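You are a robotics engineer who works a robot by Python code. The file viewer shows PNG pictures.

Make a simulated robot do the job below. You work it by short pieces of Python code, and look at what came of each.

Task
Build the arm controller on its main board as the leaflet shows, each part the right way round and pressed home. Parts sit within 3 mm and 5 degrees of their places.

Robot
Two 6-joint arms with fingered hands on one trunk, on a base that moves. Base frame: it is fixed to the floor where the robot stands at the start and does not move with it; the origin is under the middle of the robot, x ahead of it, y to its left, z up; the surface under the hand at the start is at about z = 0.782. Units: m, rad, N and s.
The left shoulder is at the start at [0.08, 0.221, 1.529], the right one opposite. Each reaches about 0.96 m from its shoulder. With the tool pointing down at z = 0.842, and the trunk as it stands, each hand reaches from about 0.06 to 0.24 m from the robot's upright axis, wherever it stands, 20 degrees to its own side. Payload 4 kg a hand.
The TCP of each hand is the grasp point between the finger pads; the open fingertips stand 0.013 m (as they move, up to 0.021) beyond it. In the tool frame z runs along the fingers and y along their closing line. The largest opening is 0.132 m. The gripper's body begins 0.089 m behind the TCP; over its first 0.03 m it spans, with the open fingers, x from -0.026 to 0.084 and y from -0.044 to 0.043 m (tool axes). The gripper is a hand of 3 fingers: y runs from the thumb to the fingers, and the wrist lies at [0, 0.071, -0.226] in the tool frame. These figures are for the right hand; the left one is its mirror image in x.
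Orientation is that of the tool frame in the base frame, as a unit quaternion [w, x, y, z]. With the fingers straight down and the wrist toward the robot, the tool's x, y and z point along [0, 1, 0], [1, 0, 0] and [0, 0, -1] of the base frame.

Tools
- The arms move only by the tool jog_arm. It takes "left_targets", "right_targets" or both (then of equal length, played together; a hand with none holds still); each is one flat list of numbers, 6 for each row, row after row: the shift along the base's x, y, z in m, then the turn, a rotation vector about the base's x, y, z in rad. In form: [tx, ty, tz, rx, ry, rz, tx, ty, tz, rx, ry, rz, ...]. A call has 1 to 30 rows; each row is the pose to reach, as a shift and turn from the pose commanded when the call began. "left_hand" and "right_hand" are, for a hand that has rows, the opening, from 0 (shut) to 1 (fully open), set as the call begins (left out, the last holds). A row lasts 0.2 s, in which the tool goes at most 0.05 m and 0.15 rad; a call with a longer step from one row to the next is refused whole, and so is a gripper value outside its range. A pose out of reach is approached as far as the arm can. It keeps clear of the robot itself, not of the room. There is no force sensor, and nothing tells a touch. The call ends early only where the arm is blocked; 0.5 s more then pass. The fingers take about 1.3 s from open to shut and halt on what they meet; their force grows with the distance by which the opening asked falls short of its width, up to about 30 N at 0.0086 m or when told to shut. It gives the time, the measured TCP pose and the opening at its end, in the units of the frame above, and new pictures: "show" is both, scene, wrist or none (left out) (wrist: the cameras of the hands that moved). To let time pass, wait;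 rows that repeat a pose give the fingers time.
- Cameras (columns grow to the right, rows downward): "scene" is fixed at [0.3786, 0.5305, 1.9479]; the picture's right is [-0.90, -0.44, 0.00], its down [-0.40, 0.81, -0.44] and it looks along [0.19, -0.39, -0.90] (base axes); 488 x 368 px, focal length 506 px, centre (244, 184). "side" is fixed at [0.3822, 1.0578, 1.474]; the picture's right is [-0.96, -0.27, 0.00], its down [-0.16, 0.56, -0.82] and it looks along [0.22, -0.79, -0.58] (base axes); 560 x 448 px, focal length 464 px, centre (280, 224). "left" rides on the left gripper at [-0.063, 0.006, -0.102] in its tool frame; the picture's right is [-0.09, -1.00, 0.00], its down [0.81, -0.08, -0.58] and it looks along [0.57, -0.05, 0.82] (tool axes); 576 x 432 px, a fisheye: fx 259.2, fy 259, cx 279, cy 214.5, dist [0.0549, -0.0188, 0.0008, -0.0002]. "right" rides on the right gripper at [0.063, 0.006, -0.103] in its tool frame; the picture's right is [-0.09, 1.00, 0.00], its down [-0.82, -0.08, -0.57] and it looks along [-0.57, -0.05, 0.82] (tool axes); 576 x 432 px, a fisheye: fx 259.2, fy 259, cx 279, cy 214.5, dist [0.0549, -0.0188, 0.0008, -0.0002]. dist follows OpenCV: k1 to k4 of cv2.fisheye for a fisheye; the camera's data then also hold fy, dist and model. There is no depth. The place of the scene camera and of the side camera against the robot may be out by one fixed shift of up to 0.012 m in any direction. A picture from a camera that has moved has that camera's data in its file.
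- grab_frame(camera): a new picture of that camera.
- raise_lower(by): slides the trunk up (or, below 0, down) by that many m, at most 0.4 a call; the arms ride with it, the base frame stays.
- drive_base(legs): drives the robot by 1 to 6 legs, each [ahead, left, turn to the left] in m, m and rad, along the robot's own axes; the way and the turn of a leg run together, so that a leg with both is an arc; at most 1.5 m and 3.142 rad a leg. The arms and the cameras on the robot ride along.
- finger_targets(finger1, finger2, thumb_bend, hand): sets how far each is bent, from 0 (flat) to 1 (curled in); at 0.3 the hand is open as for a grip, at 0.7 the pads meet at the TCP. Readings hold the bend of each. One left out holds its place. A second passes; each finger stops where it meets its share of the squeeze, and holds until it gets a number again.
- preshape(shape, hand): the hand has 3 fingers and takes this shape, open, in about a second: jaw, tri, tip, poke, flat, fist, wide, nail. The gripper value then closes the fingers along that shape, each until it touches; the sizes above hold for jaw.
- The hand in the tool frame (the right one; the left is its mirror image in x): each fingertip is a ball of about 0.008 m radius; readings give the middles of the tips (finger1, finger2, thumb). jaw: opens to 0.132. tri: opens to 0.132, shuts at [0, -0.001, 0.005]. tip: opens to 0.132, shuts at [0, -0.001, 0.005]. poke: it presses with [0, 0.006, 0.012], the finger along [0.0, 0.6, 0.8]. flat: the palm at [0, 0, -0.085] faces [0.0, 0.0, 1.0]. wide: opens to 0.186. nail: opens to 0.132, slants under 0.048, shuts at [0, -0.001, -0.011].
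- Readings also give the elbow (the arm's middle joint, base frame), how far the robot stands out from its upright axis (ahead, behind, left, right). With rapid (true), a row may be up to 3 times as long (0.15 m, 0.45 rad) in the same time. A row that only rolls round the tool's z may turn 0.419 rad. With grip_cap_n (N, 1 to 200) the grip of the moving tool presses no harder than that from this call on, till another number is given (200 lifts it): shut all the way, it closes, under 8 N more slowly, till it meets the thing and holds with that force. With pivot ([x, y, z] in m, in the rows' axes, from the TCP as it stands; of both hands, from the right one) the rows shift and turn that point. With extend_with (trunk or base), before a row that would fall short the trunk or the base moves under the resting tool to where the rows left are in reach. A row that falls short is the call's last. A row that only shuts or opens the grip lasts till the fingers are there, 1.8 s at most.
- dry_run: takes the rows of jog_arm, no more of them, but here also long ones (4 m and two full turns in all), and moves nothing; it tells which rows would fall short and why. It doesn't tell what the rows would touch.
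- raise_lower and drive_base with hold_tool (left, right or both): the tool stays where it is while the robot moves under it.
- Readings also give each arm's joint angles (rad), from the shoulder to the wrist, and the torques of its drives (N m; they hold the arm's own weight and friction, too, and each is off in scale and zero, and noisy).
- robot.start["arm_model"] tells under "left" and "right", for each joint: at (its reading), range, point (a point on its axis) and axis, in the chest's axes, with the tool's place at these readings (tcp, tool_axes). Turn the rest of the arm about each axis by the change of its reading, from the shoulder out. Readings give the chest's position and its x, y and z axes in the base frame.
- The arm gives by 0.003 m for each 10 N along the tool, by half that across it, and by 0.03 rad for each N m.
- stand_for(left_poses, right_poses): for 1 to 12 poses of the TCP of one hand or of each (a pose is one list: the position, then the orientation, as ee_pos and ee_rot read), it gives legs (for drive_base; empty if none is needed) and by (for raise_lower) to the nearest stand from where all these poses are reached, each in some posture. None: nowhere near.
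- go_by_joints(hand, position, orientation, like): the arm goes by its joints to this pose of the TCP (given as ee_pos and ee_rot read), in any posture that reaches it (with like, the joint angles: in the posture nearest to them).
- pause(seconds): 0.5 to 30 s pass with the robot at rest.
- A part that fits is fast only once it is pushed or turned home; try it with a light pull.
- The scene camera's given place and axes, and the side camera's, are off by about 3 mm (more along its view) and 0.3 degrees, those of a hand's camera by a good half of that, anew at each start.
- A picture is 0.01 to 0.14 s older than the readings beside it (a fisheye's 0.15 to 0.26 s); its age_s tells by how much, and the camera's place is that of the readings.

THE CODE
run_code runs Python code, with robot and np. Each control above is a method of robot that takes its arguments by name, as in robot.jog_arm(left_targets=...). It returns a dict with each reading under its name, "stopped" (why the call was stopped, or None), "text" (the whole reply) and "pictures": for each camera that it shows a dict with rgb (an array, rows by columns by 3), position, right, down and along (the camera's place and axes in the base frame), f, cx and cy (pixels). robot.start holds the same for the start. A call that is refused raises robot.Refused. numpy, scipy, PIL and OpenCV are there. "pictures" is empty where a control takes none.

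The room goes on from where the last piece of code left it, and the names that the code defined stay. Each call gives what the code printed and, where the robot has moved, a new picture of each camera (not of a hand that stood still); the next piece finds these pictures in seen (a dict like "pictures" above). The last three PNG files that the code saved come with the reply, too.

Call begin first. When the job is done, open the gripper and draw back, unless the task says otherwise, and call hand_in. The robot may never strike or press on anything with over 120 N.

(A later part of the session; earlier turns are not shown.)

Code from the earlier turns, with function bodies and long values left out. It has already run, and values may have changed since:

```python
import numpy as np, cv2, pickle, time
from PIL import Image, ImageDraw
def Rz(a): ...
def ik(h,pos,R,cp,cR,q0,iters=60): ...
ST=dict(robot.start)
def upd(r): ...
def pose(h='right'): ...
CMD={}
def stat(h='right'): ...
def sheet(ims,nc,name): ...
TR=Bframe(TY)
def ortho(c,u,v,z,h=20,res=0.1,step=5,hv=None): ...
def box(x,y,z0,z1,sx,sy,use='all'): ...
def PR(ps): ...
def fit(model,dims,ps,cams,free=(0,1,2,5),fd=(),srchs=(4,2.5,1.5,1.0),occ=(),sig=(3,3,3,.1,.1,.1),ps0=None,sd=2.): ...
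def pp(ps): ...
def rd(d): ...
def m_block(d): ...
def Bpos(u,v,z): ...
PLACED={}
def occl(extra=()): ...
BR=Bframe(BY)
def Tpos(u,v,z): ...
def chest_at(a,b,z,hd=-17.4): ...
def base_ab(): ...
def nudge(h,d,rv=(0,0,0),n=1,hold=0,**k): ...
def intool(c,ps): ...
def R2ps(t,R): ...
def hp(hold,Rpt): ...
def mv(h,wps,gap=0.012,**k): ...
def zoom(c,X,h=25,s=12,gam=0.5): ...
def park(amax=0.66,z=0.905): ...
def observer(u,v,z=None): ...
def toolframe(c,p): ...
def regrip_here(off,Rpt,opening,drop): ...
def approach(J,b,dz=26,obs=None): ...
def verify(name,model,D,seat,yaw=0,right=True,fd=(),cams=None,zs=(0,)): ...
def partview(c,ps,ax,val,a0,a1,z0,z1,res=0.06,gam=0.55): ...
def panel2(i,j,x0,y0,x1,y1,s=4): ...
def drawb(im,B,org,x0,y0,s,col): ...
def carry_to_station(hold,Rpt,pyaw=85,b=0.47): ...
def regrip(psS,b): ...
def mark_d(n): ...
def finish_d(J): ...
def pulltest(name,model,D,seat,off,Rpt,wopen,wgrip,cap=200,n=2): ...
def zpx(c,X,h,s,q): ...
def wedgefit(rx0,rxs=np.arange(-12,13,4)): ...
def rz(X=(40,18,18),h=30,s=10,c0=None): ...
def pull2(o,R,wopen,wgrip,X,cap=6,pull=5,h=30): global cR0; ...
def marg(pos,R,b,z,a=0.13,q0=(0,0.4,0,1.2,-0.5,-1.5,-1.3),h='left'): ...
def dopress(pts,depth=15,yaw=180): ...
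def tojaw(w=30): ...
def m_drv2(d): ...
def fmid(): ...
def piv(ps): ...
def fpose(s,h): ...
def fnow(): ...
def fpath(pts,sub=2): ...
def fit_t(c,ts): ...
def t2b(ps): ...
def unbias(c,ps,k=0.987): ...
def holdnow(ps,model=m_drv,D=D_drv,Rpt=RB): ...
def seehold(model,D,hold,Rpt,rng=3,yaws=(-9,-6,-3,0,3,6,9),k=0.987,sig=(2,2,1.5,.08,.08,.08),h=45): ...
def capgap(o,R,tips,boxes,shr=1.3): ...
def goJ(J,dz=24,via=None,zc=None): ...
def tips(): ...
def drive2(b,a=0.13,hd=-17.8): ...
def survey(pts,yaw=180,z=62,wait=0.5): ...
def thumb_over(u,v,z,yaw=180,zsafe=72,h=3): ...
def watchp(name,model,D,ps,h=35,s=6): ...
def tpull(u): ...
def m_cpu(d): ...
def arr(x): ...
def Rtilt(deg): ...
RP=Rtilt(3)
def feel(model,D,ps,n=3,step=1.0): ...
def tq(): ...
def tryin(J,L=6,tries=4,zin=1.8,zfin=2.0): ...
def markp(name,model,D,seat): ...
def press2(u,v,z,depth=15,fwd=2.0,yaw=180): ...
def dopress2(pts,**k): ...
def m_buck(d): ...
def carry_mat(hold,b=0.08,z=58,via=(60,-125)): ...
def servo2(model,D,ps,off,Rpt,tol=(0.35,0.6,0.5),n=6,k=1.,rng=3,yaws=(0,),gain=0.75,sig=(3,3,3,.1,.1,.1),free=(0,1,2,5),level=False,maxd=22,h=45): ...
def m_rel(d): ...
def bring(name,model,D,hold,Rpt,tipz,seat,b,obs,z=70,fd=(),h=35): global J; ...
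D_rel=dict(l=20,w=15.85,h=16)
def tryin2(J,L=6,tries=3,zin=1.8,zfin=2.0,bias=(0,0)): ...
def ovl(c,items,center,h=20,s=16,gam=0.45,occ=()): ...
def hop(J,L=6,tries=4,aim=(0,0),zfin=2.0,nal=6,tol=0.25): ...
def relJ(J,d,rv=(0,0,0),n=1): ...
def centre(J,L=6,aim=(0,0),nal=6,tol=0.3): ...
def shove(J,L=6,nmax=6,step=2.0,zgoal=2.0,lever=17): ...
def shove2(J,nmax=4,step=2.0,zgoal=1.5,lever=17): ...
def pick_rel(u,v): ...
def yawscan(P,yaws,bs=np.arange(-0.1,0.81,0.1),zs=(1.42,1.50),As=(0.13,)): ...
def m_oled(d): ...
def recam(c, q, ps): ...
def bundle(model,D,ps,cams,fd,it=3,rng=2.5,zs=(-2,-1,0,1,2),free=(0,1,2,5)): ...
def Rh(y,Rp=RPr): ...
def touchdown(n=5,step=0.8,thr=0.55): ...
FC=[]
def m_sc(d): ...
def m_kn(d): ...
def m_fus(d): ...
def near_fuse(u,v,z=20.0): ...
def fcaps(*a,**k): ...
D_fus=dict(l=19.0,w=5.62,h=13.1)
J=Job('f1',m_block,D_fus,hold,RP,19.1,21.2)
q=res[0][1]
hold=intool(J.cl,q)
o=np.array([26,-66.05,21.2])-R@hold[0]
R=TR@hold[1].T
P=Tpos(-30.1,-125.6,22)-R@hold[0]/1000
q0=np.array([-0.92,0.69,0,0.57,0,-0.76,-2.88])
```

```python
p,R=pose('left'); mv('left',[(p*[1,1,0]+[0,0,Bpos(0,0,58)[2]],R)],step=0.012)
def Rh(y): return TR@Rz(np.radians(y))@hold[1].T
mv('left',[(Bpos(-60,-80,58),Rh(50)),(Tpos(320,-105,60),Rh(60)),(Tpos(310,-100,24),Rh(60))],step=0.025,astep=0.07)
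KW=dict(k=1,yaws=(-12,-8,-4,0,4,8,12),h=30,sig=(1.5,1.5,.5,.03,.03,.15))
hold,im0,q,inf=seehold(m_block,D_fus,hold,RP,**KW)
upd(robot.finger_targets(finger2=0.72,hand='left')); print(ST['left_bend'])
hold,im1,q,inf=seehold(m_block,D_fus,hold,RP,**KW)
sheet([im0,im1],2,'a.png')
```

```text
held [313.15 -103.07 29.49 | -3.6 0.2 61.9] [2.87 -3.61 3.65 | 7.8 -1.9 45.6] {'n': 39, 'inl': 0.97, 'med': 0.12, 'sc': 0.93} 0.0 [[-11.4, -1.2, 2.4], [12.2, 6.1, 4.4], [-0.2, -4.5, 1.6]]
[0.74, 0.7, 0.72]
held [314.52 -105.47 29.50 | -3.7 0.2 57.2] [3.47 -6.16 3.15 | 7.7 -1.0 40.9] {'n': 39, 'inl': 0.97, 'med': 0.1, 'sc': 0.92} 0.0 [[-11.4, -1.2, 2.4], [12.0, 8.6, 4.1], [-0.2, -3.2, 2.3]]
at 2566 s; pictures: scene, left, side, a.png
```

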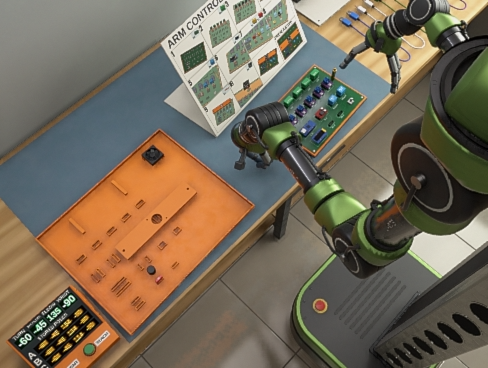

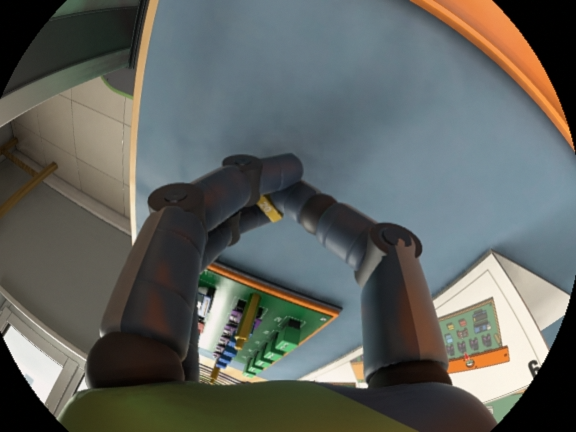

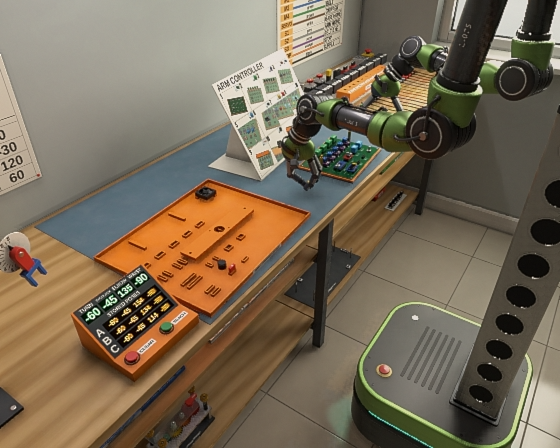

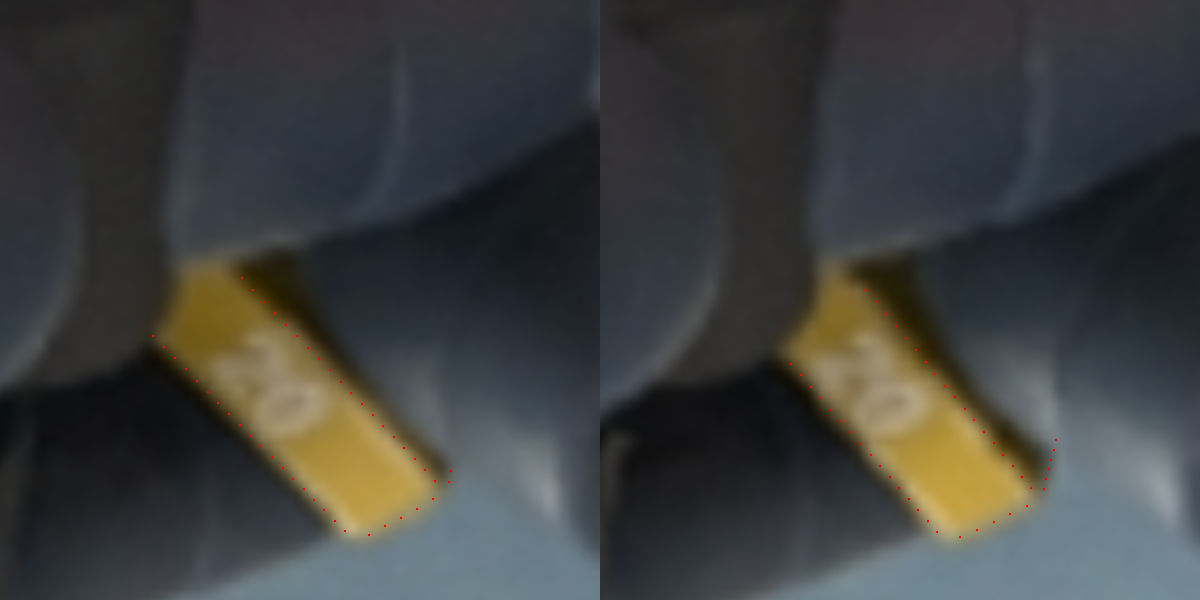

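```python
R=hold[1].T; o=np.array([26,-66.05,23.0])-R@hold[0]; print('tool',o.round(1),pp(R2ps(o,R@RP)))
for dz in(0,3,6): print(dz,capgap(o+[0,0,dz],R,ST['left_fingertips'],occl(),shr=-1))
q0=np.array([-0.92,0.69,0,0.57,0,-0.76,-2.88])
for a in(0.13,0.15):
  for b in(0.1,0.15,0.18,0.21):
    print(a,b,[(z,marg(Bpos(*(o+[0,0,3])),BR@R,b,z,a=a,q0=q0)[0]) for z in(1.38,1.41,1.44,1.47)])
R=Rh(90); P=Tpos(-129,-7.5,22)-R@hold[0]/1000
print('slot',[(b,z,marg(P,R,b,z)[0]) for b in(0.35,0.45,0.5) for z in(1.44,1.48)])
R=TR@Rz(np.pi/2)@RP.T
print('regrip',[(b,z,marg(P,R,b,z)[0]) for b in(0.15,0.25,0.35) for z in(1.44,1.48)])
```

```text
tool [ 27.3 -59.6  18.9] [27.34 -59.61 18.92 | -6.5 -4.3 -40.9]
0 [10.6 30.3 -1.7]
3 [10.8 30.3  1.1]
6 [10.8 30.3  3.9]
0.13 0.1 [(1.38, 0.14), (1.41, 0.14), (1.44, 0.15), (1.47, 0.16)]
0.13 0.15 [(1.38, 0.21), (1.41, 0.22), (1.44, 0.23), (1.47, 0.26)]
0.13 0.18 [(1.38, 0.25), (1.41, 0.27), (1.44, 0.3), (1.47, -1)]
0.13 0.21 [(1.38, 0.3), (1.41, 0.3), (1.44, -1), (1.47, -1)]
0.15 0.1 [(1.38, 0.17), (1.41, 0.18), (1.44, 0.19), (1.47, 0.2)]
0.15 0.15 [(1.38, 0.24), (1.41, 0.25), (1.44, 0.27), (1.47, 0.29)]
0.15 0.18 [(1.38, 0.28), (1.41, 0.3), (1.44, 0.32), (1.47, -1)]
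0.15 0.21 [(1.38, 0.32), (1.41, 0.35), (1.44, -1), (1.47, -1)]
slot [(0.35, 1.44, 0.82), (0.35, 1.48, 0.91), (0.45, 1.44, 0.73), (0.45, 1.48, 0.85), (0.5, 1.44, 0.7), (0.5, 1.48, 0.81)]
regrip [(0.15, 1.44, 0.68), (0.15, 1.48, 0.79), (0.25, 1.44, 0.54), (0.25, 1.48, 0.64), (0.35, 1.44, 0.41), (0.35, 1.48, 0.52)]
at 2566 s; pictures: none, as the robot has not moved
```

```python
nudge('left',[0,0,0.02],n=3); park(z=0.95)
upd(robot.raise_lower(by=1.44-ST['chest position'][2],hold_tool='left')); CMD.clear()
drive2(0.15); observer(26,-62)
hold,im0,q,inf=seehold(m_block,D_fus,hold,RP,**KW); assert inf['sc']>0.6
D_fus=dict(l=19.0,w=5.62,h=13.1)
def m_fus(d): return [box(0,0,-d['h'],0,d['l'],d['w']),box(0,0,-21,-d['h'],14.3,2.6,'notop')]
J=Job('f1',m_block,D_fus,hold,RP,21.0,23.0); J.kw=dict(sig=(2,2,2,.06,.06,.1))
goJ(J,17,zc=Bpos(0,0,62)[2]); print(ST['left_joint angles'],tips())
def shw(h=26,s=12): sheet([ovl(c,[(m_fus(D_fus),J.ps)],J.ps[:3]-[0,0,10],h=h,s=s,gam=0.6) for c in(J.cl,J.cr)],2,'a.png')
shw(32,10)
```

```text
base [  0.125   0.146 -17.303] None tool moved [ 0.6 -1.1  0.1]
held [317.69 -102.78 168.09 | -4.1 0.4 69.2] [5.55 -4.23 3.23 | 7.2 -3.5 52.9] {'n': 36, 'inl': 0.57, 'med': 0.37, 'sc': 0.52} 0.0 [[-11.4, -1.2, 2.4], [12.0, 8.6, 4.1], [-0.2, -3.2, 2.3]]
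Traceback (most recent call last):
  File "code254", line 4, in <module>
    hold,im0,q,inf=seehold(m_block,D_fus,hold,RP,**KW); assert inf['sc']>0.6
                                                               ^^^^^^^^^^^^^
AssertionError
at 2577 s; pictures: scene, left, side
```

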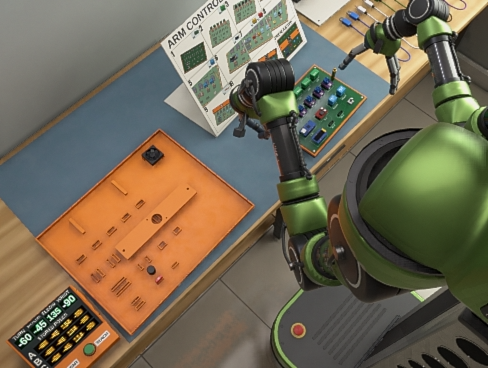

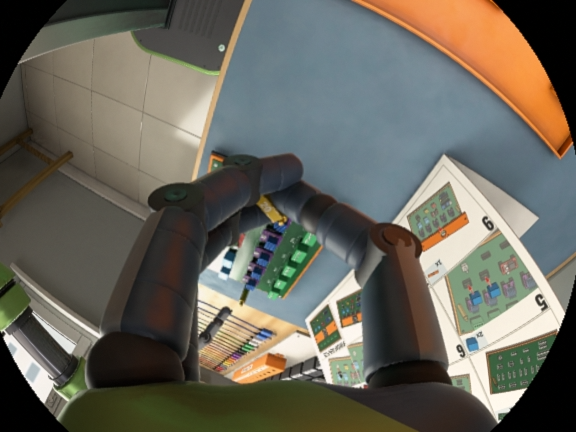

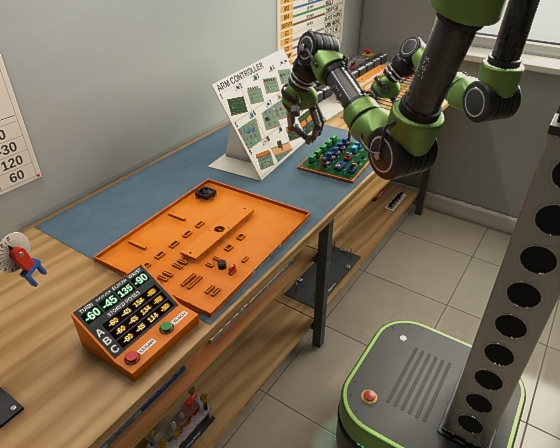

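```python
def mkhold(x,y,z,rx,ry,rz):
    p=np.array([x,y,z,*np.radians([rx,ry,rz])]); return (RP@p[:3],RP@PR(p))
hold=mkhold(3.47,-6.16,3.15,7.7,-1.0,40.9); print(hp(hold,RP))
mv('left',[(Tpos(315,-100,45),Rh(50))],step=0.02,astep=0.06)
hold,im0,q,inf=seehold(m_block,D_fus,hold,RP,**KW); sheet([im0],1,'a.png')
```

```text
[3.47 -6.16 3.15 | 7.7 -1.0 40.9]
held [320.34 -105.54 48.31 | -0.4 -0.2 50.0] [3.51 -5.97 3.18 | 7.5 -1.0 40.9] {'n': 40, 'inl': 0.95, 'med': 0.13, 'sc': 0.9} 0.0 [[-11.4, -1.2, 2.4], [12.0, 8.6, 4.1], [-0.2, -3.2, 2.3]]
at 2579 s; pictures: scene, left, side, a.png
```

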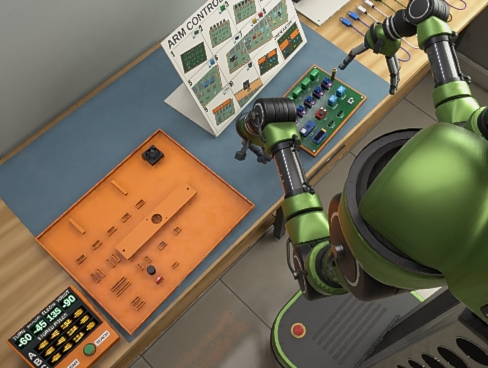

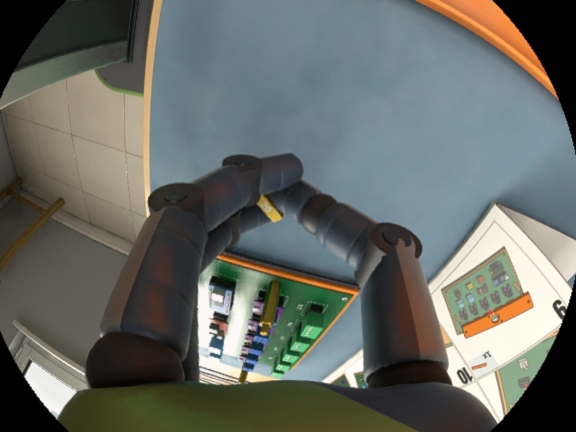

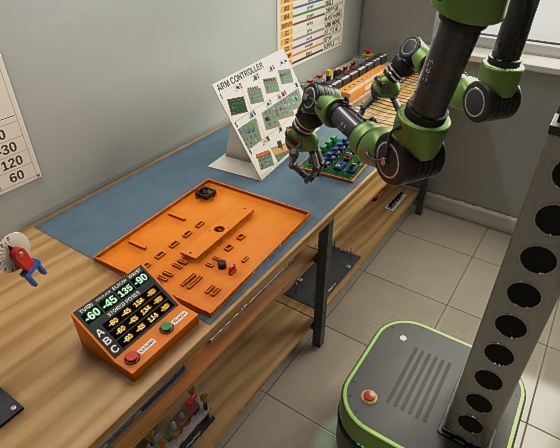

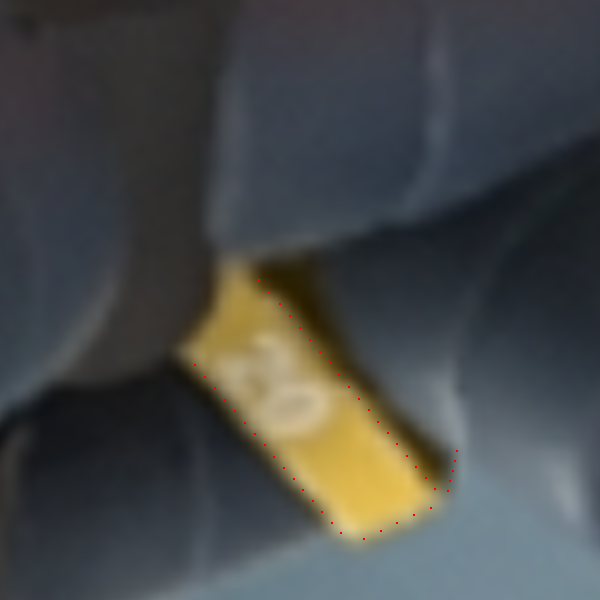

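```python
def m_fus(d): return [box(0,0,-d['h'],0,d['l'],d['w']),box(0,0,-21,-d['h'],14.3,2.6,'notop')]
def shw(h=26,s=12): sheet([ovl(c,[(m_fus(D_fus),J.ps)],J.ps[:3]-[0,0,10],h=h,s=s,gam=0.6) for c in(J.cl,J.cr)],2,'a.png')
J=Job('f1',m_block,D_fus,hold,RP,21.0,23.0); J.kw=dict(sig=(2,2,2,.06,.06,.1))
goJ(J,17,zc=Bpos(0,0,62)[2]); print(ST['left_joint angles'],tips()); stat()
shw(32,10)
```

```text
f1 tip err [-1.09  0.67] dz 17.00 ang [0.7 0.9 0.4] | cmd err [-1.09  0.67] dz 17.0| inl 0.99 hold [3.53 -5.70 3.42 | 8.2 -0.1 41.5]
[-0.941, 0.557, 0.0, 0.892, -0.113, -0.911, -2.777] [[-1.2, 2.4], [8.6, 4.1], [-3.2, 2.3]]
right [ 0.4574 -0.3813  0.8683] yaw 176.3 z [ 0.0175  0.2396 -0.9707] w 0.1312 q [ 0.654 -0.063  0.     1.812  0.674 -1.447  2.353] chest [0.1692, 0.0976, 1.4411] t 2584.5
at 2585 s; pictures: scene, left, side, a.png
```

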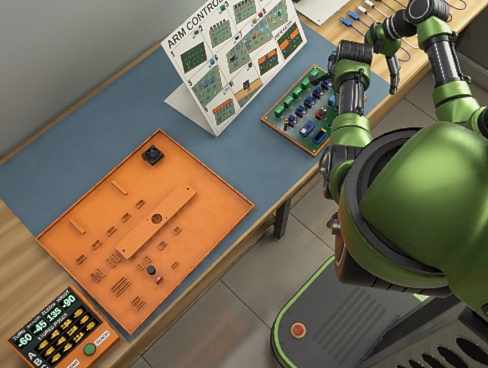

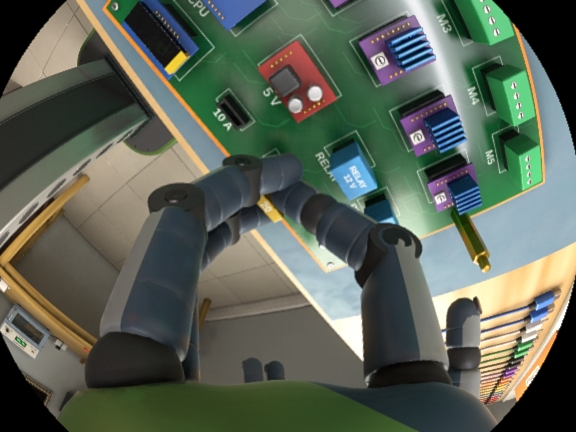

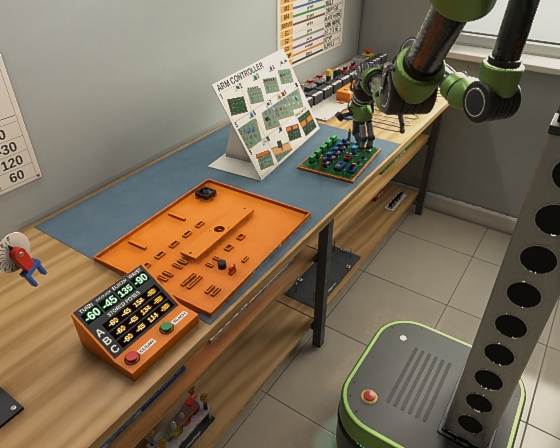

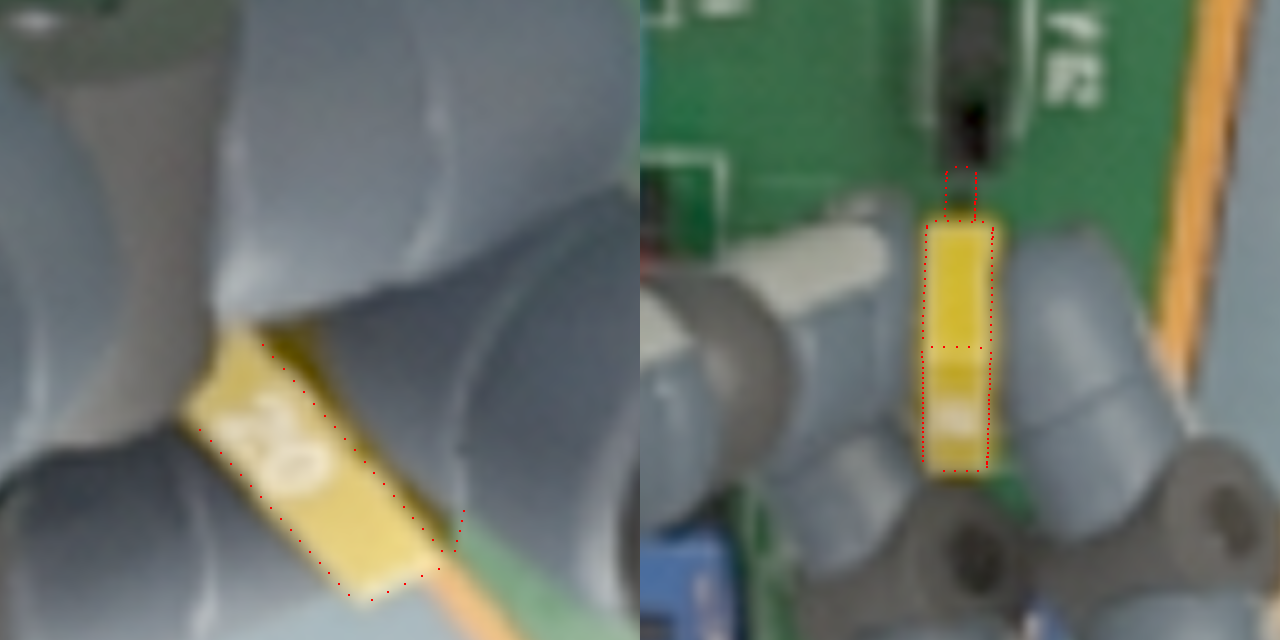

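```python
relJ(J,[0.8,-0.5,7],n=2); J.see()
def m_fus2(d): return [box(0,0,-d['h'],0,d['l'],d['w']),box(0,0,-d['t'],-d['h'],14.3,d['pw'],'notop')]
for t0 in(19,21):
    q,d,inf=fit(m_fus2,dict(D_fus,t=t0,pw=2.6),J.ps,[J.cl,J.cr],free=(0,1,2,3,5),fd=('t','pw','h'),occ=occl(),srchs=(2,1.5,1,1)); print(pp(q),rd(d),inf)
sheet([zoom(J.cr,J.ps[:3]-[0,0,14],18,18,0.6),ovl(J.cr,[(m_fus2(d),q)],J.ps[:3]-[0,0,14],h=18,s=18,gam=0.6)],2,'a.png')
```

```text
f1 tip err [ 0.57 -0.36] dz 23.79 ang [0.5 0.9 0.8] | cmd err [-0.26  0.16] dz 20.4| inl 0.97 hold [3.54 -5.73 3.40 | 8.0 -0.0 41.9]
[26.89 -66.58 46.83 | 0.1 0.9 0.9] {'l': 19.0, 'w': 5.62, 'h': 13.2, 't': 19.14, 'pw': 2.37} {'n': 155, 'inl': 0.96, 'med': 0.14}
[26.88 -66.58 46.84 | 0.1 0.9 0.9] {'l': 19.0, 'w': 5.62, 'h': 13.22, 't': 21.05, 'pw': 2.31} {'n': 158, 'inl': 0.93, 'med': 0.12}
at 2586 s; pictures: scene, left, side, a.png
```

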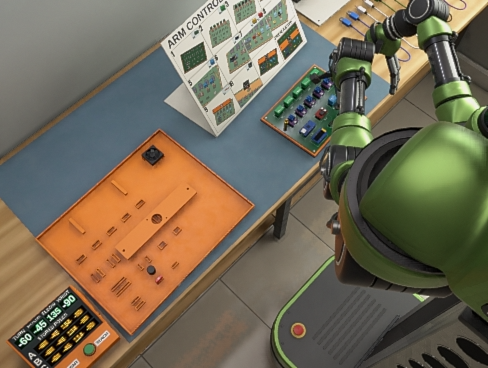

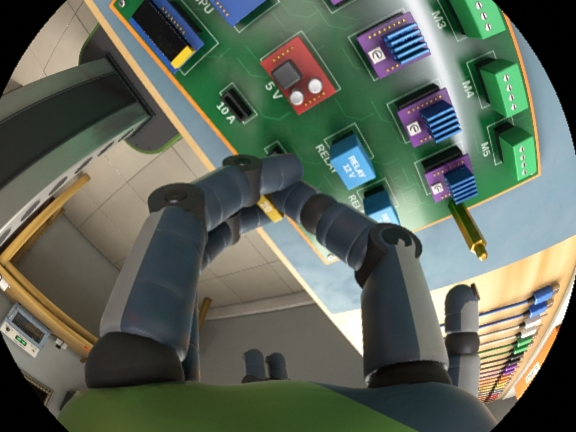

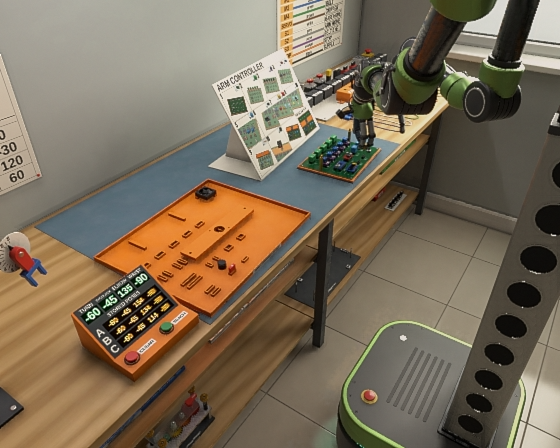

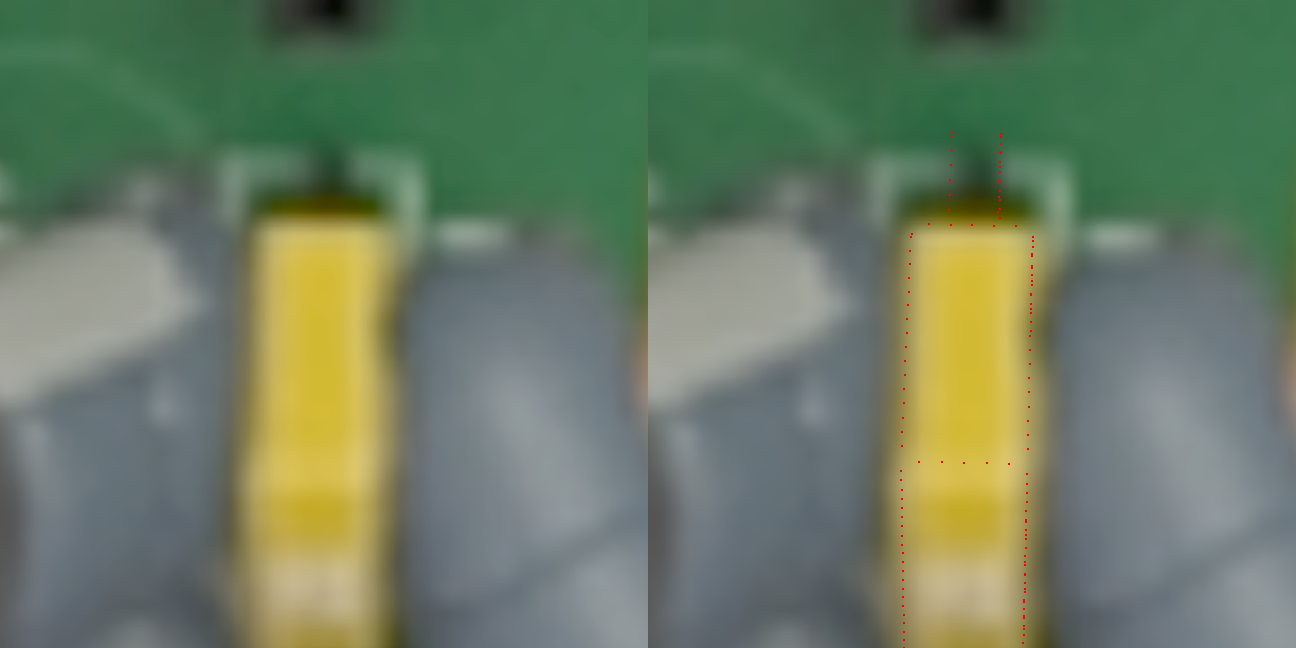

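```python
def centre2(J,L=6,aim=(0,0),nal=7,tol=0.25,gap=1.5,inl=0.75,ta=(1.5,2.0,1.2)):
    for i in range(nal):
        assert J.inf['inl']>inl,J.inf
        e=J.err-np.array(aim); okA=(np.abs(J.ang)<ta).all()
        if np.abs(e).max()<tol and okA and L+0.4<J.dz<L+gap+0.8: return True
        relJ(J,np.r_[-0.6*e,0.75*(L+gap-J.dz)],(0,0,0) if okA else -0.8*np.radians(J.ang),2+int(abs(L+gap-J.dz)/4)); J.see(free=False)
    return False
J.kw=dict(sig=(2,2,2,.04,.03,.08))
print(centre2(J)); shw()
```

```text
f1 tip err [-0.76 -0.18] dz 10.99 ang [0.6 0.9 0.9] | cmd err [-0.26  0.16] dz 20.4| inl 0.96 hold [3.64 -5.64 3.31 | 8.0 -0.0 42.0]
  f1 tip err [ 0.31 -0.97] dz 8.14 ang [0.2 1.  0.9] | cmd err [-0.26  0.16] dz 20.4| inl 0.90 hold [3.74 -5.69 3.17 | 7.6 0.0 42.0]
  f1 tip err [0.07 0.51] dz 7.46 ang [ 0.2  1.1 -0.4] | cmd err [-0.26  0.16] dz 20.4| inl 0.91 hold [3.55 -5.61 3.43 | 7.7 0.4 40.7]
  f1 tip err [-0.43 -0.13] dz 8.29 ang [0.3 0.9 1. ] | cmd err [-0.26  0.16] dz 20.4| inl 0.96 hold [3.64 -5.70 3.28 | 7.7 -0.1 42.1]
  f1 tip err [0.04 0.28] dz 7.31 ang [0.7 0.8 0.8] | cmd err [-0.26  0.16] dz 20.4| inl 0.90 hold [3.71 -5.74 3.17 | 8.2 -0.1 41.9]
  f1 tip err [-0.4  -0.06] dz 7.46 ang [0.7 0.5 1.1] | cmd err [-0.26  0.16] dz 20.4| inl 0.85 hold [3.66 -5.62 3.31 | 8.2 -0.5 42.2]
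  f1 tip err [ 0.5  -0.17] dz 7.64 ang [0.6 0.2 1.1] | cmd err [-0.26  0.16] dz 20.4| inl 0.79 hold [3.51 -5.70 3.41 | 8.0 -0.8 42.1]
False
at 2595 s; pictures: scene, left, side, a.png
```

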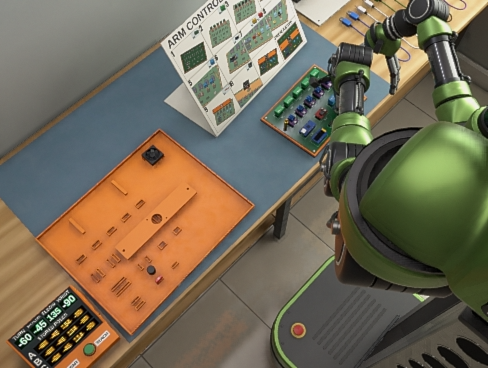

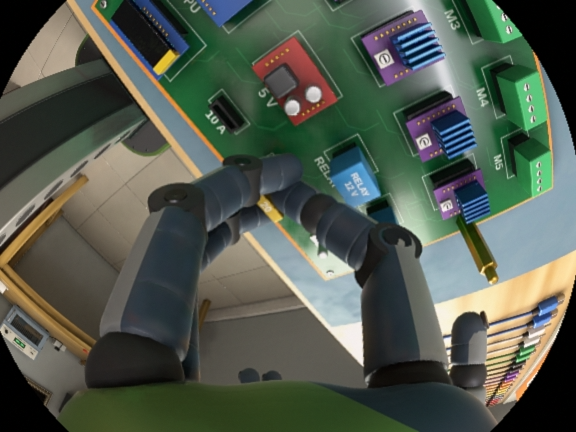

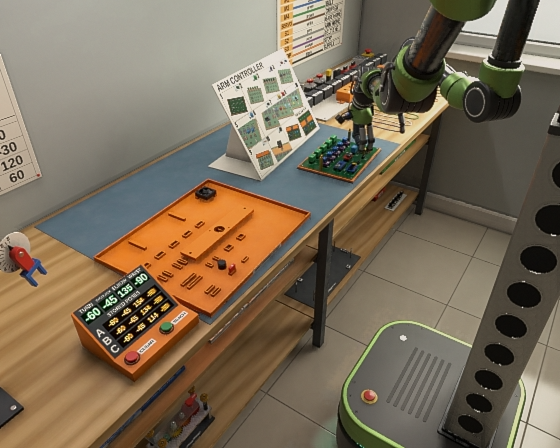

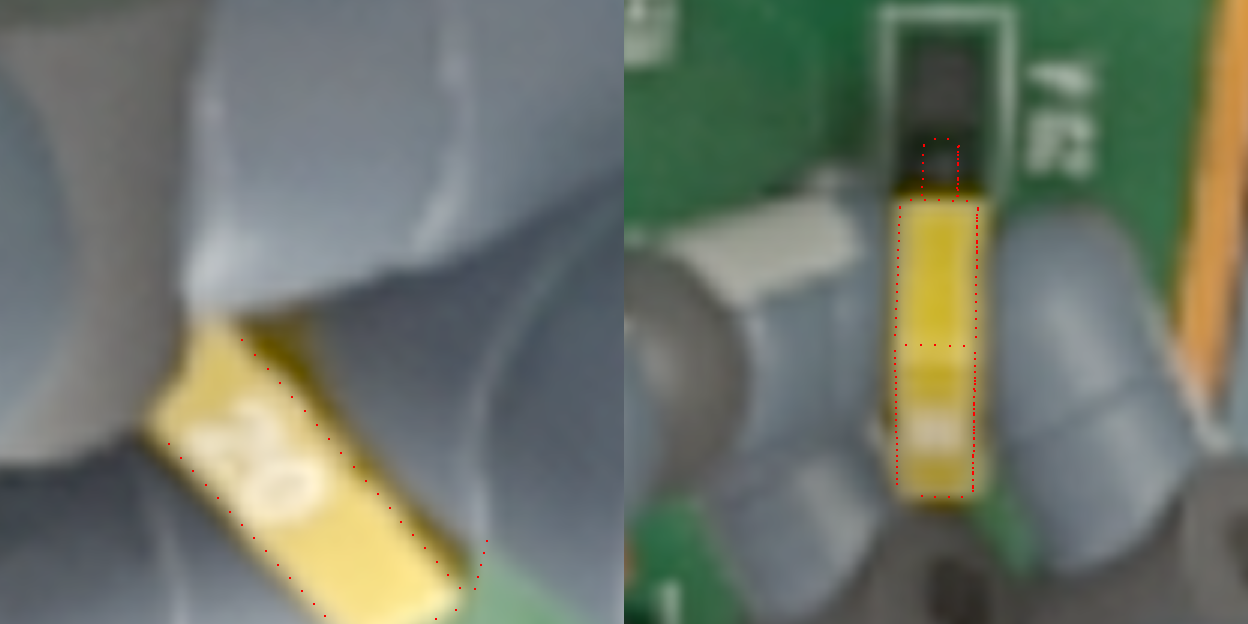

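```python
t0=tq(); relJ(J,[-0.4,0.12,-1.6],n=3); J.see(free=False); print((tq()-t0).round(1),tips())
if J.inf['inl']>0.7 and np.abs(J.err).max()<0.8:
    relJ(J,np.r_[-0.5*J.err,-1.3],n=3); J.see(free=False); print((tq()-t0).round(1),tips())
shw()
```

```text
f1 tip err [-0.37  0.36] dz 5.80 ang [0.5 0.5 0.4] | cmd err [-0.26  0.16] dz 20.4| inl 0.89 hold [3.57 -5.73 3.28 | 8.0 -0.4 41.5]
[0.1 0.1] [[-1.2, 2.4], [8.6, 4.1], [-3.2, 2.3]]
  f1 tip err [-0.74  0.31] dz 5.26 ang [0.9 0.6 1.1] | cmd err [-0.26  0.16] dz 20.4| inl 0.91 hold [3.58 -5.78 3.32 | 8.4 -0.3 42.1]
[-1.3 -0.5] [[-1.2, 2.4], [8.6, 4.1], [-3.2, 2.3]]
at 2598 s; pictures: scene, side, a.png
```

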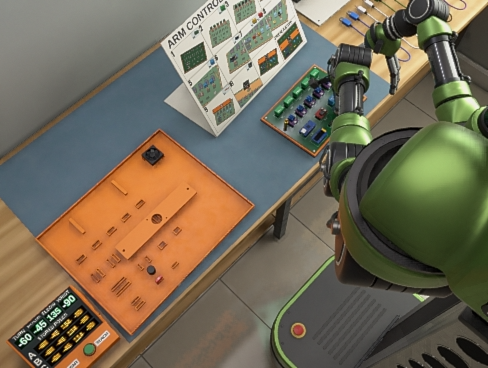

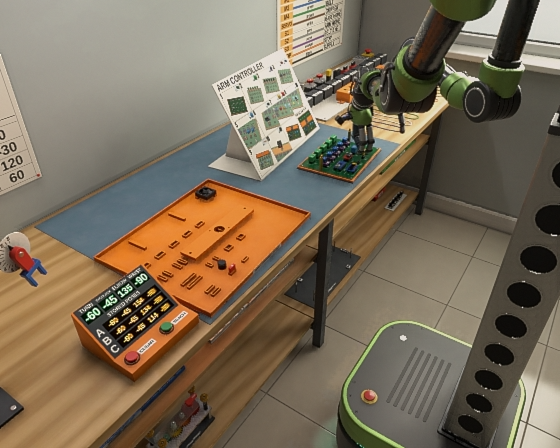

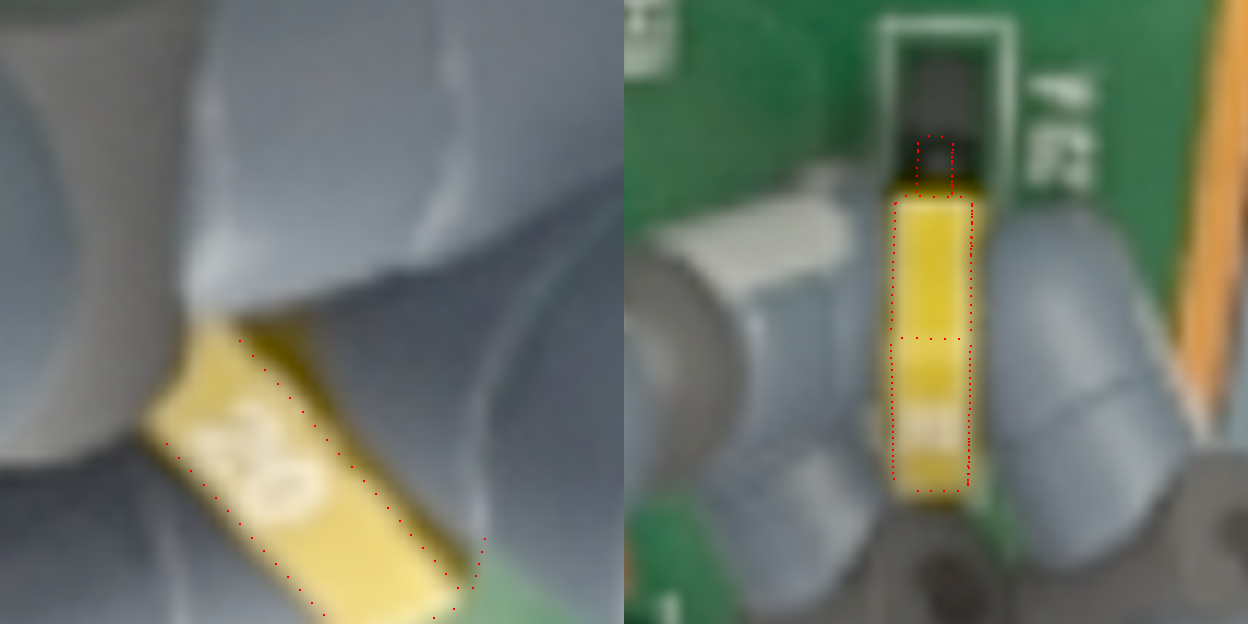

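```python
relJ(J,[0.5,-0.2,2.0],n=2); J.see(free=False); t0=tq()
for i in range(3):
    if np.abs(J.err).max()<0.25: break
    relJ(J,np.r_[-0.55*J.err,0.7*(6.2-J.dz)],n=2); J.see(free=False)
relJ(J,np.r_[-0.4*J.err,4.3-J.dz],n=3); J.see(free=False); print((tq()-t0).round(1),tips())
shw()
```

```text
f1 tip err [ 0.25 -0.84] dz 6.09 ang [0.1 0.6 1. ] | cmd err [-0.26  0.16] dz 20.4| inl 0.85 hold [3.64 -5.75 3.18 | 7.6 -0.3 42.0]
  f1 tip err [0.33 0.26] dz 6.27 ang [1.  0.6 0.7] | cmd err [-0.26  0.16] dz 20.4| inl 0.88 hold [3.51 -5.75 3.36 | 8.5 -0.4 41.8]
  f1 tip err [0.3  0.18] dz 6.33 ang [0.9 0.4 0.8] | cmd err [-0.26  0.16] dz 20.4| inl 0.89 hold [3.39 -5.79 3.40 | 8.4 -0.5 41.8]
  f1 tip err [0.34 0.12] dz 6.28 ang [0.9 0.5 1.1] | cmd err [-0.26  0.16] dz 20.4| inl 0.86 hold [3.48 -5.77 3.33 | 8.3 -0.5 42.2]
  f1 tip err [-0.11  0.2 ] dz 5.18 ang [ 0.9 -0.3  1.2] | cmd err [-0.26  0.16] dz 20.4| inl 0.90 hold [3.42 -5.86 3.39 | 8.3 -1.3 42.2]
[-1.7 -0.2] [[-1.2, 2.4], [8.6, 4.1], [-3.2, 2.3]]
at 2603 s; pictures: scene, side, a.png
```

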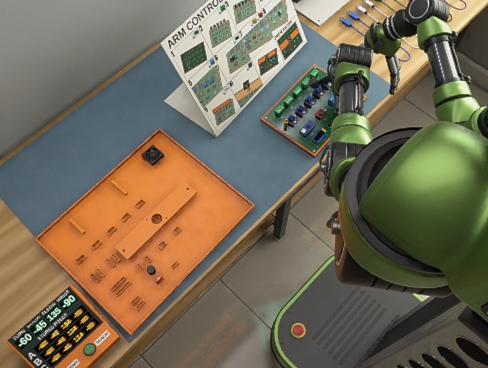

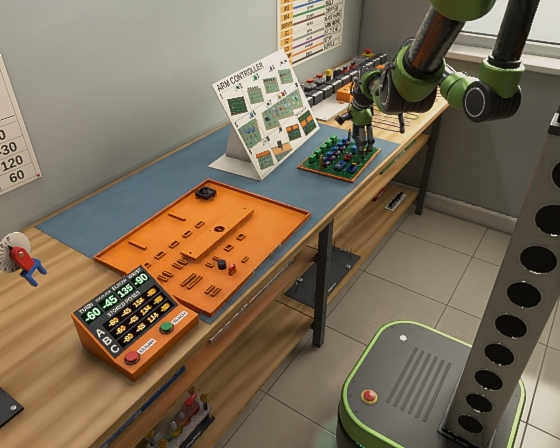

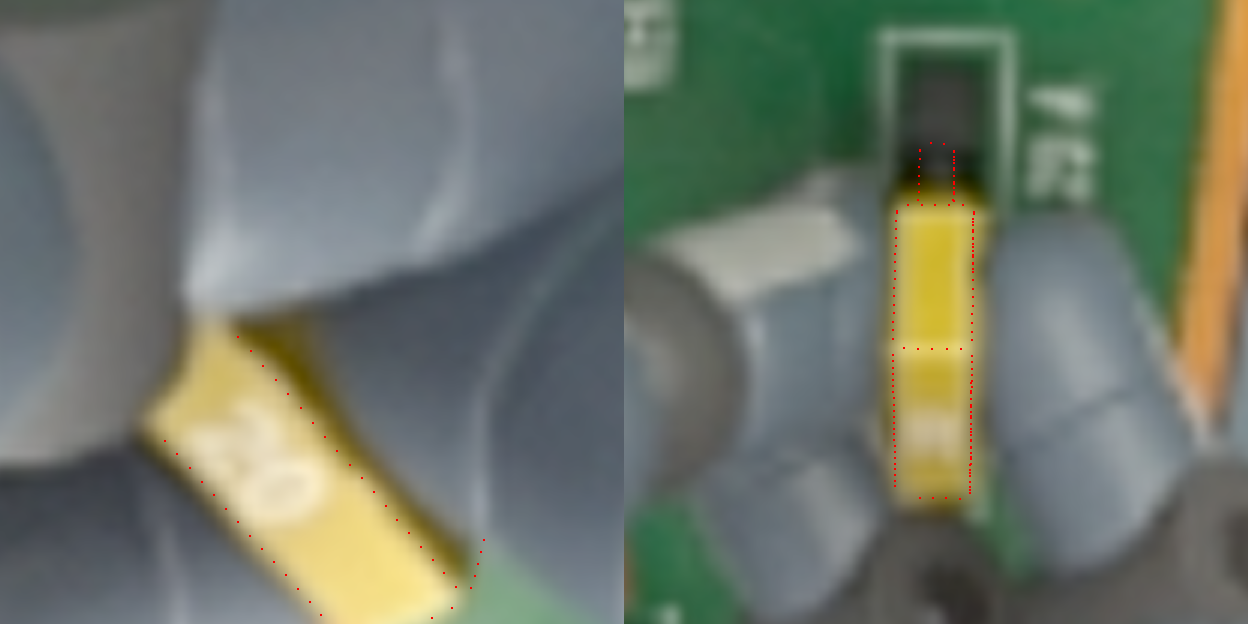

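```python
def shove3(J,nmax=3,step=1.5,zgoal=2.0,lever=17,maxang=5,inl=0.65,rv0=(0,0,0)):
    t0=tq(); tot=0
    for i in range(nmax):
        lean=np.radians(np.array([J.ang[1],-J.ang[0]]))*lever
        relJ(J,np.r_[-0.6*lean,-step],rv0 if i==0 else (0,0,0),n=4); tot+=step; J.see(free=False); print('  push %.1f dtq'%tot,(tq()-t0).round(1),tips())
        if J.dz<zgoal or np.abs(J.err).max()>1.3 or np.abs(J.ang).max()>maxang or J.inf['inl']<inl: break
    return tot
tot=shove3(J,nmax=3,rv0=(0,0,-0.012)); shw()
```

```text
f1 tip err [-0.19  0.41] dz 3.53 ang [0.7 2.3 0.2] | cmd err [-0.26  0.16] dz 20.4| inl 0.85 hold [3.77 -5.69 3.41 | 8.3 1.3 41.9]
  push 1.5 dtq [-0.  -0.6] [[-1.2, 2.4], [8.6, 4.1], [-3.2, 2.3]]
  f1 tip err [-0.29  0.22] dz 3.25 ang [0.7 2.3 1.1] | cmd err [-0.26  0.16] dz 20.4| inl 0.95 hold [3.85 -5.75 3.40 | 8.3 1.2 42.7]
  push 3.0 dtq [-0.9 -1. ] [[-1.2, 2.4], [8.6, 4.1], [-3.2, 2.3]]
  f1 tip err [-0.25  0.3 ] dz 2.73 ang [ 0.2  2.4 -0.1] | cmd err [-0.26  0.16] dz 20.4| inl 0.95 hold [3.79 -5.61 3.68 | 7.7 1.5 41.6]
  push 4.5 dtq [-2.6 -1.6] [[-1.2, 2.4], [8.6, 4.1], [-3.2, 2.3]]
at 2608 s; pictures: scene, side, a.png
```

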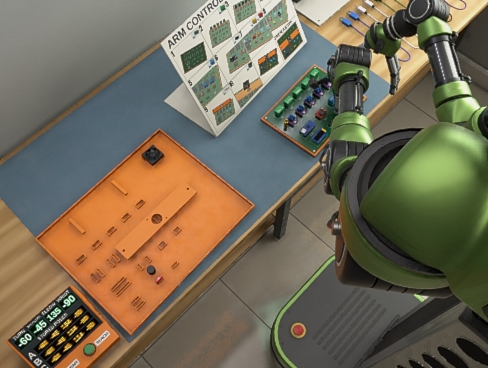

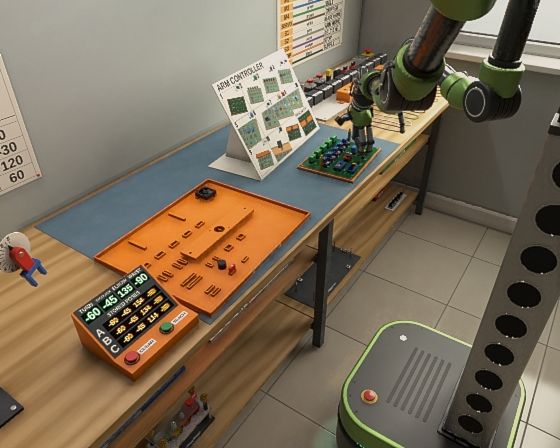

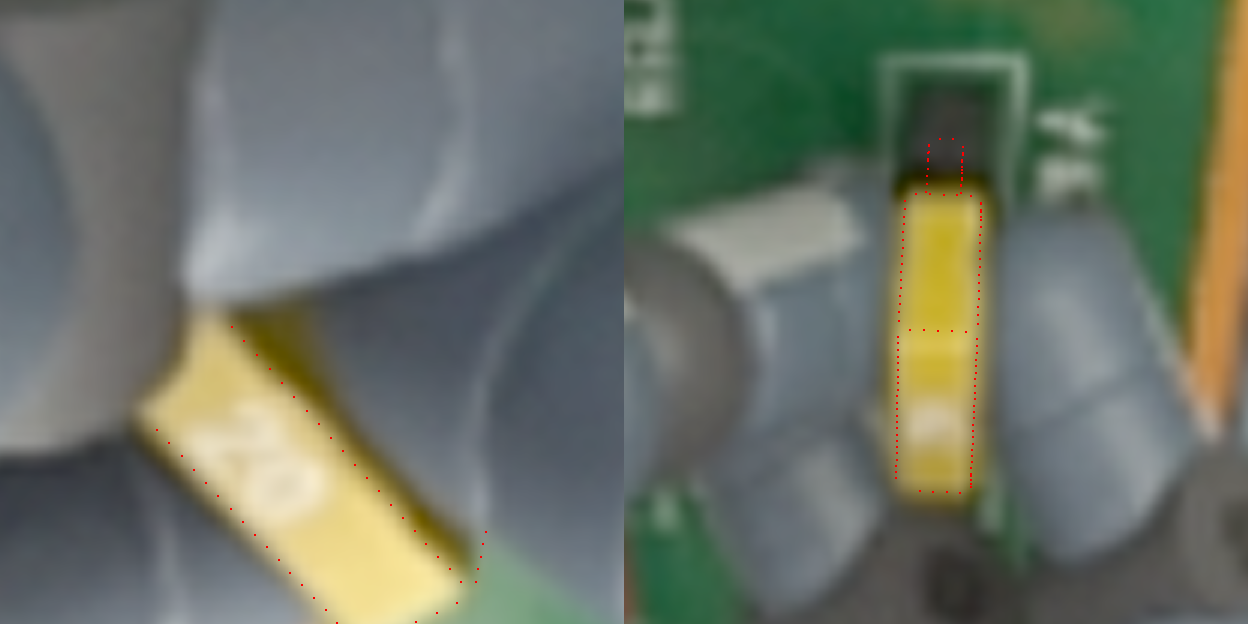

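```python
o,R=toolframe(J.cl,J.cl['raw']); print('gap',capgap(o,R,ST['left_fingertips'],[b for k in PLACED for b in PLACED[k]],shr=-0.8))
tot+=shove3(J,nmax=2,zgoal=0.8); shw()
o,R=toolframe(J.cl,J.cl['raw']); print('gap',capgap(o,R,ST['left_fingertips'],[b for k in PLACED for b in PLACED[k]],shr=-0.8))
verify('r0',m_rel,D_rel,24.0,cams=[J.cl,J.cr]);
```

```text
gap [10.8 30.5  0.8]
  f1 tip err [-0.18  0.18] dz 2.30 ang [0.9 2.1 1.1] | cmd err [-0.26  0.16] dz 20.4| inl 0.99 hold [3.93 -5.67 3.60 | 8.4 1.2 42.8]
  push 1.5 dtq [-0.9 -0.7] [[-1.2, 2.4], [8.6, 4.1], [-3.2, 2.3]]
  f1 tip err [-0.39  0.23] dz 1.85 ang [2.  2.9 1.4] | cmd err [-0.26  0.16] dz 20.4| inl 0.94 hold [4.18 -6.31 3.49 | 9.4 2.1 43.1]
  push 3.0 dtq [-2.2 -1.6] [[-2.0, 1.5], [9.5, 4.5], [-2.0, 1.7]]
gap [ 9.5 31.1  0.9]
VERIFY r0 off [0.55 0.09 0.53 | 0.3 1.9 0.2] {'n': 287, 'inl': 0.82, 'med': 0.2} sc 0.72
at 2611 s; pictures: scene, side, a.png
```

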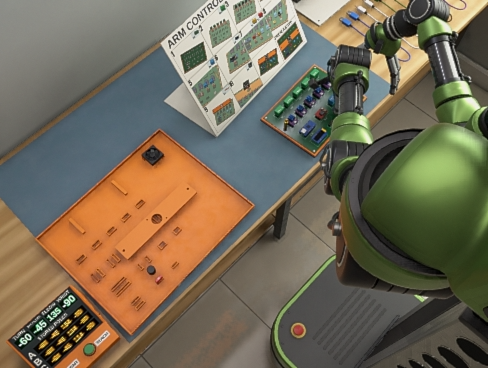

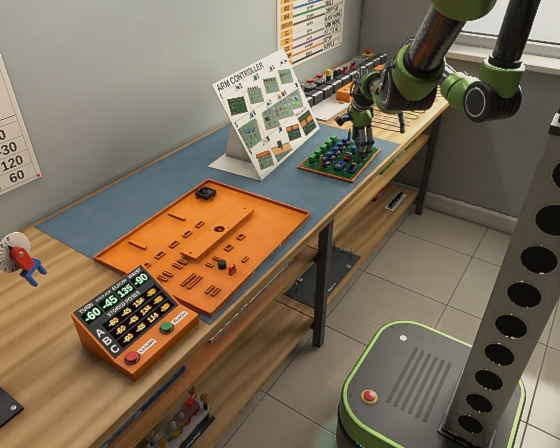

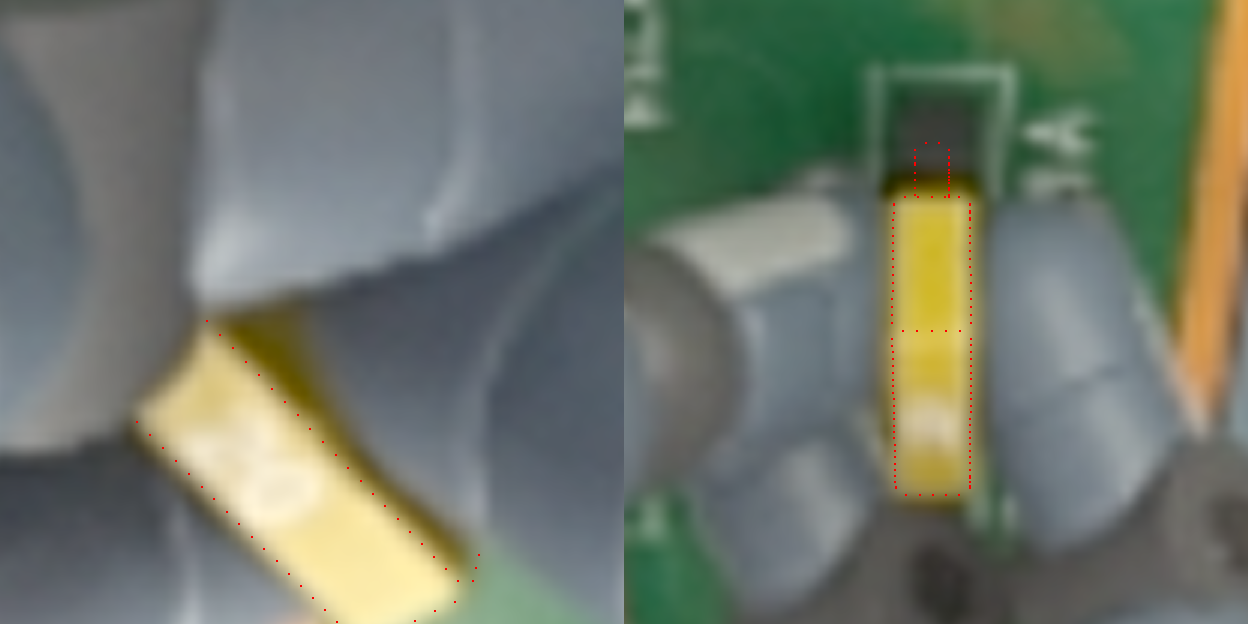

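```python
t0=tq(); relJ(J,[0,0,4.6],n=4); J.see(free=False); print((tq()-t0).round(1),tips())
upd(robot.finger_targets(finger2=0.675,thumb_bend=0.715,hand='left')); print(tips(),ST['left_bend'])
J.see(free=False); shw()
```

```text
f1 tip err [-0.67  0.52] dz 1.80 ang [2.9 1.3 0.9] | cmd err [-0.26  0.16] dz 20.4| inl 0.94 hold [3.95 -5.90 2.97 | 10.4 0.3 42.6]
[4.  2.2] [[-2.0, 1.5], [9.5, 4.5], [-3.3, 1.5]]
[[0.3, 3.1], [12.8, 5.4], [-6.1, 6.5]] [0.73, 0.67, 0.7]
  f1 tip err [-0.53  0.48] dz 2.07 ang [ 1.   2.2 -1.5] | cmd err [-0.26  0.16] dz 20.4| inl 0.91 hold [4.65 -3.25 3.85 | 8.5 1.3 40.2]
at 2615 s; pictures: scene, side, a.png
```

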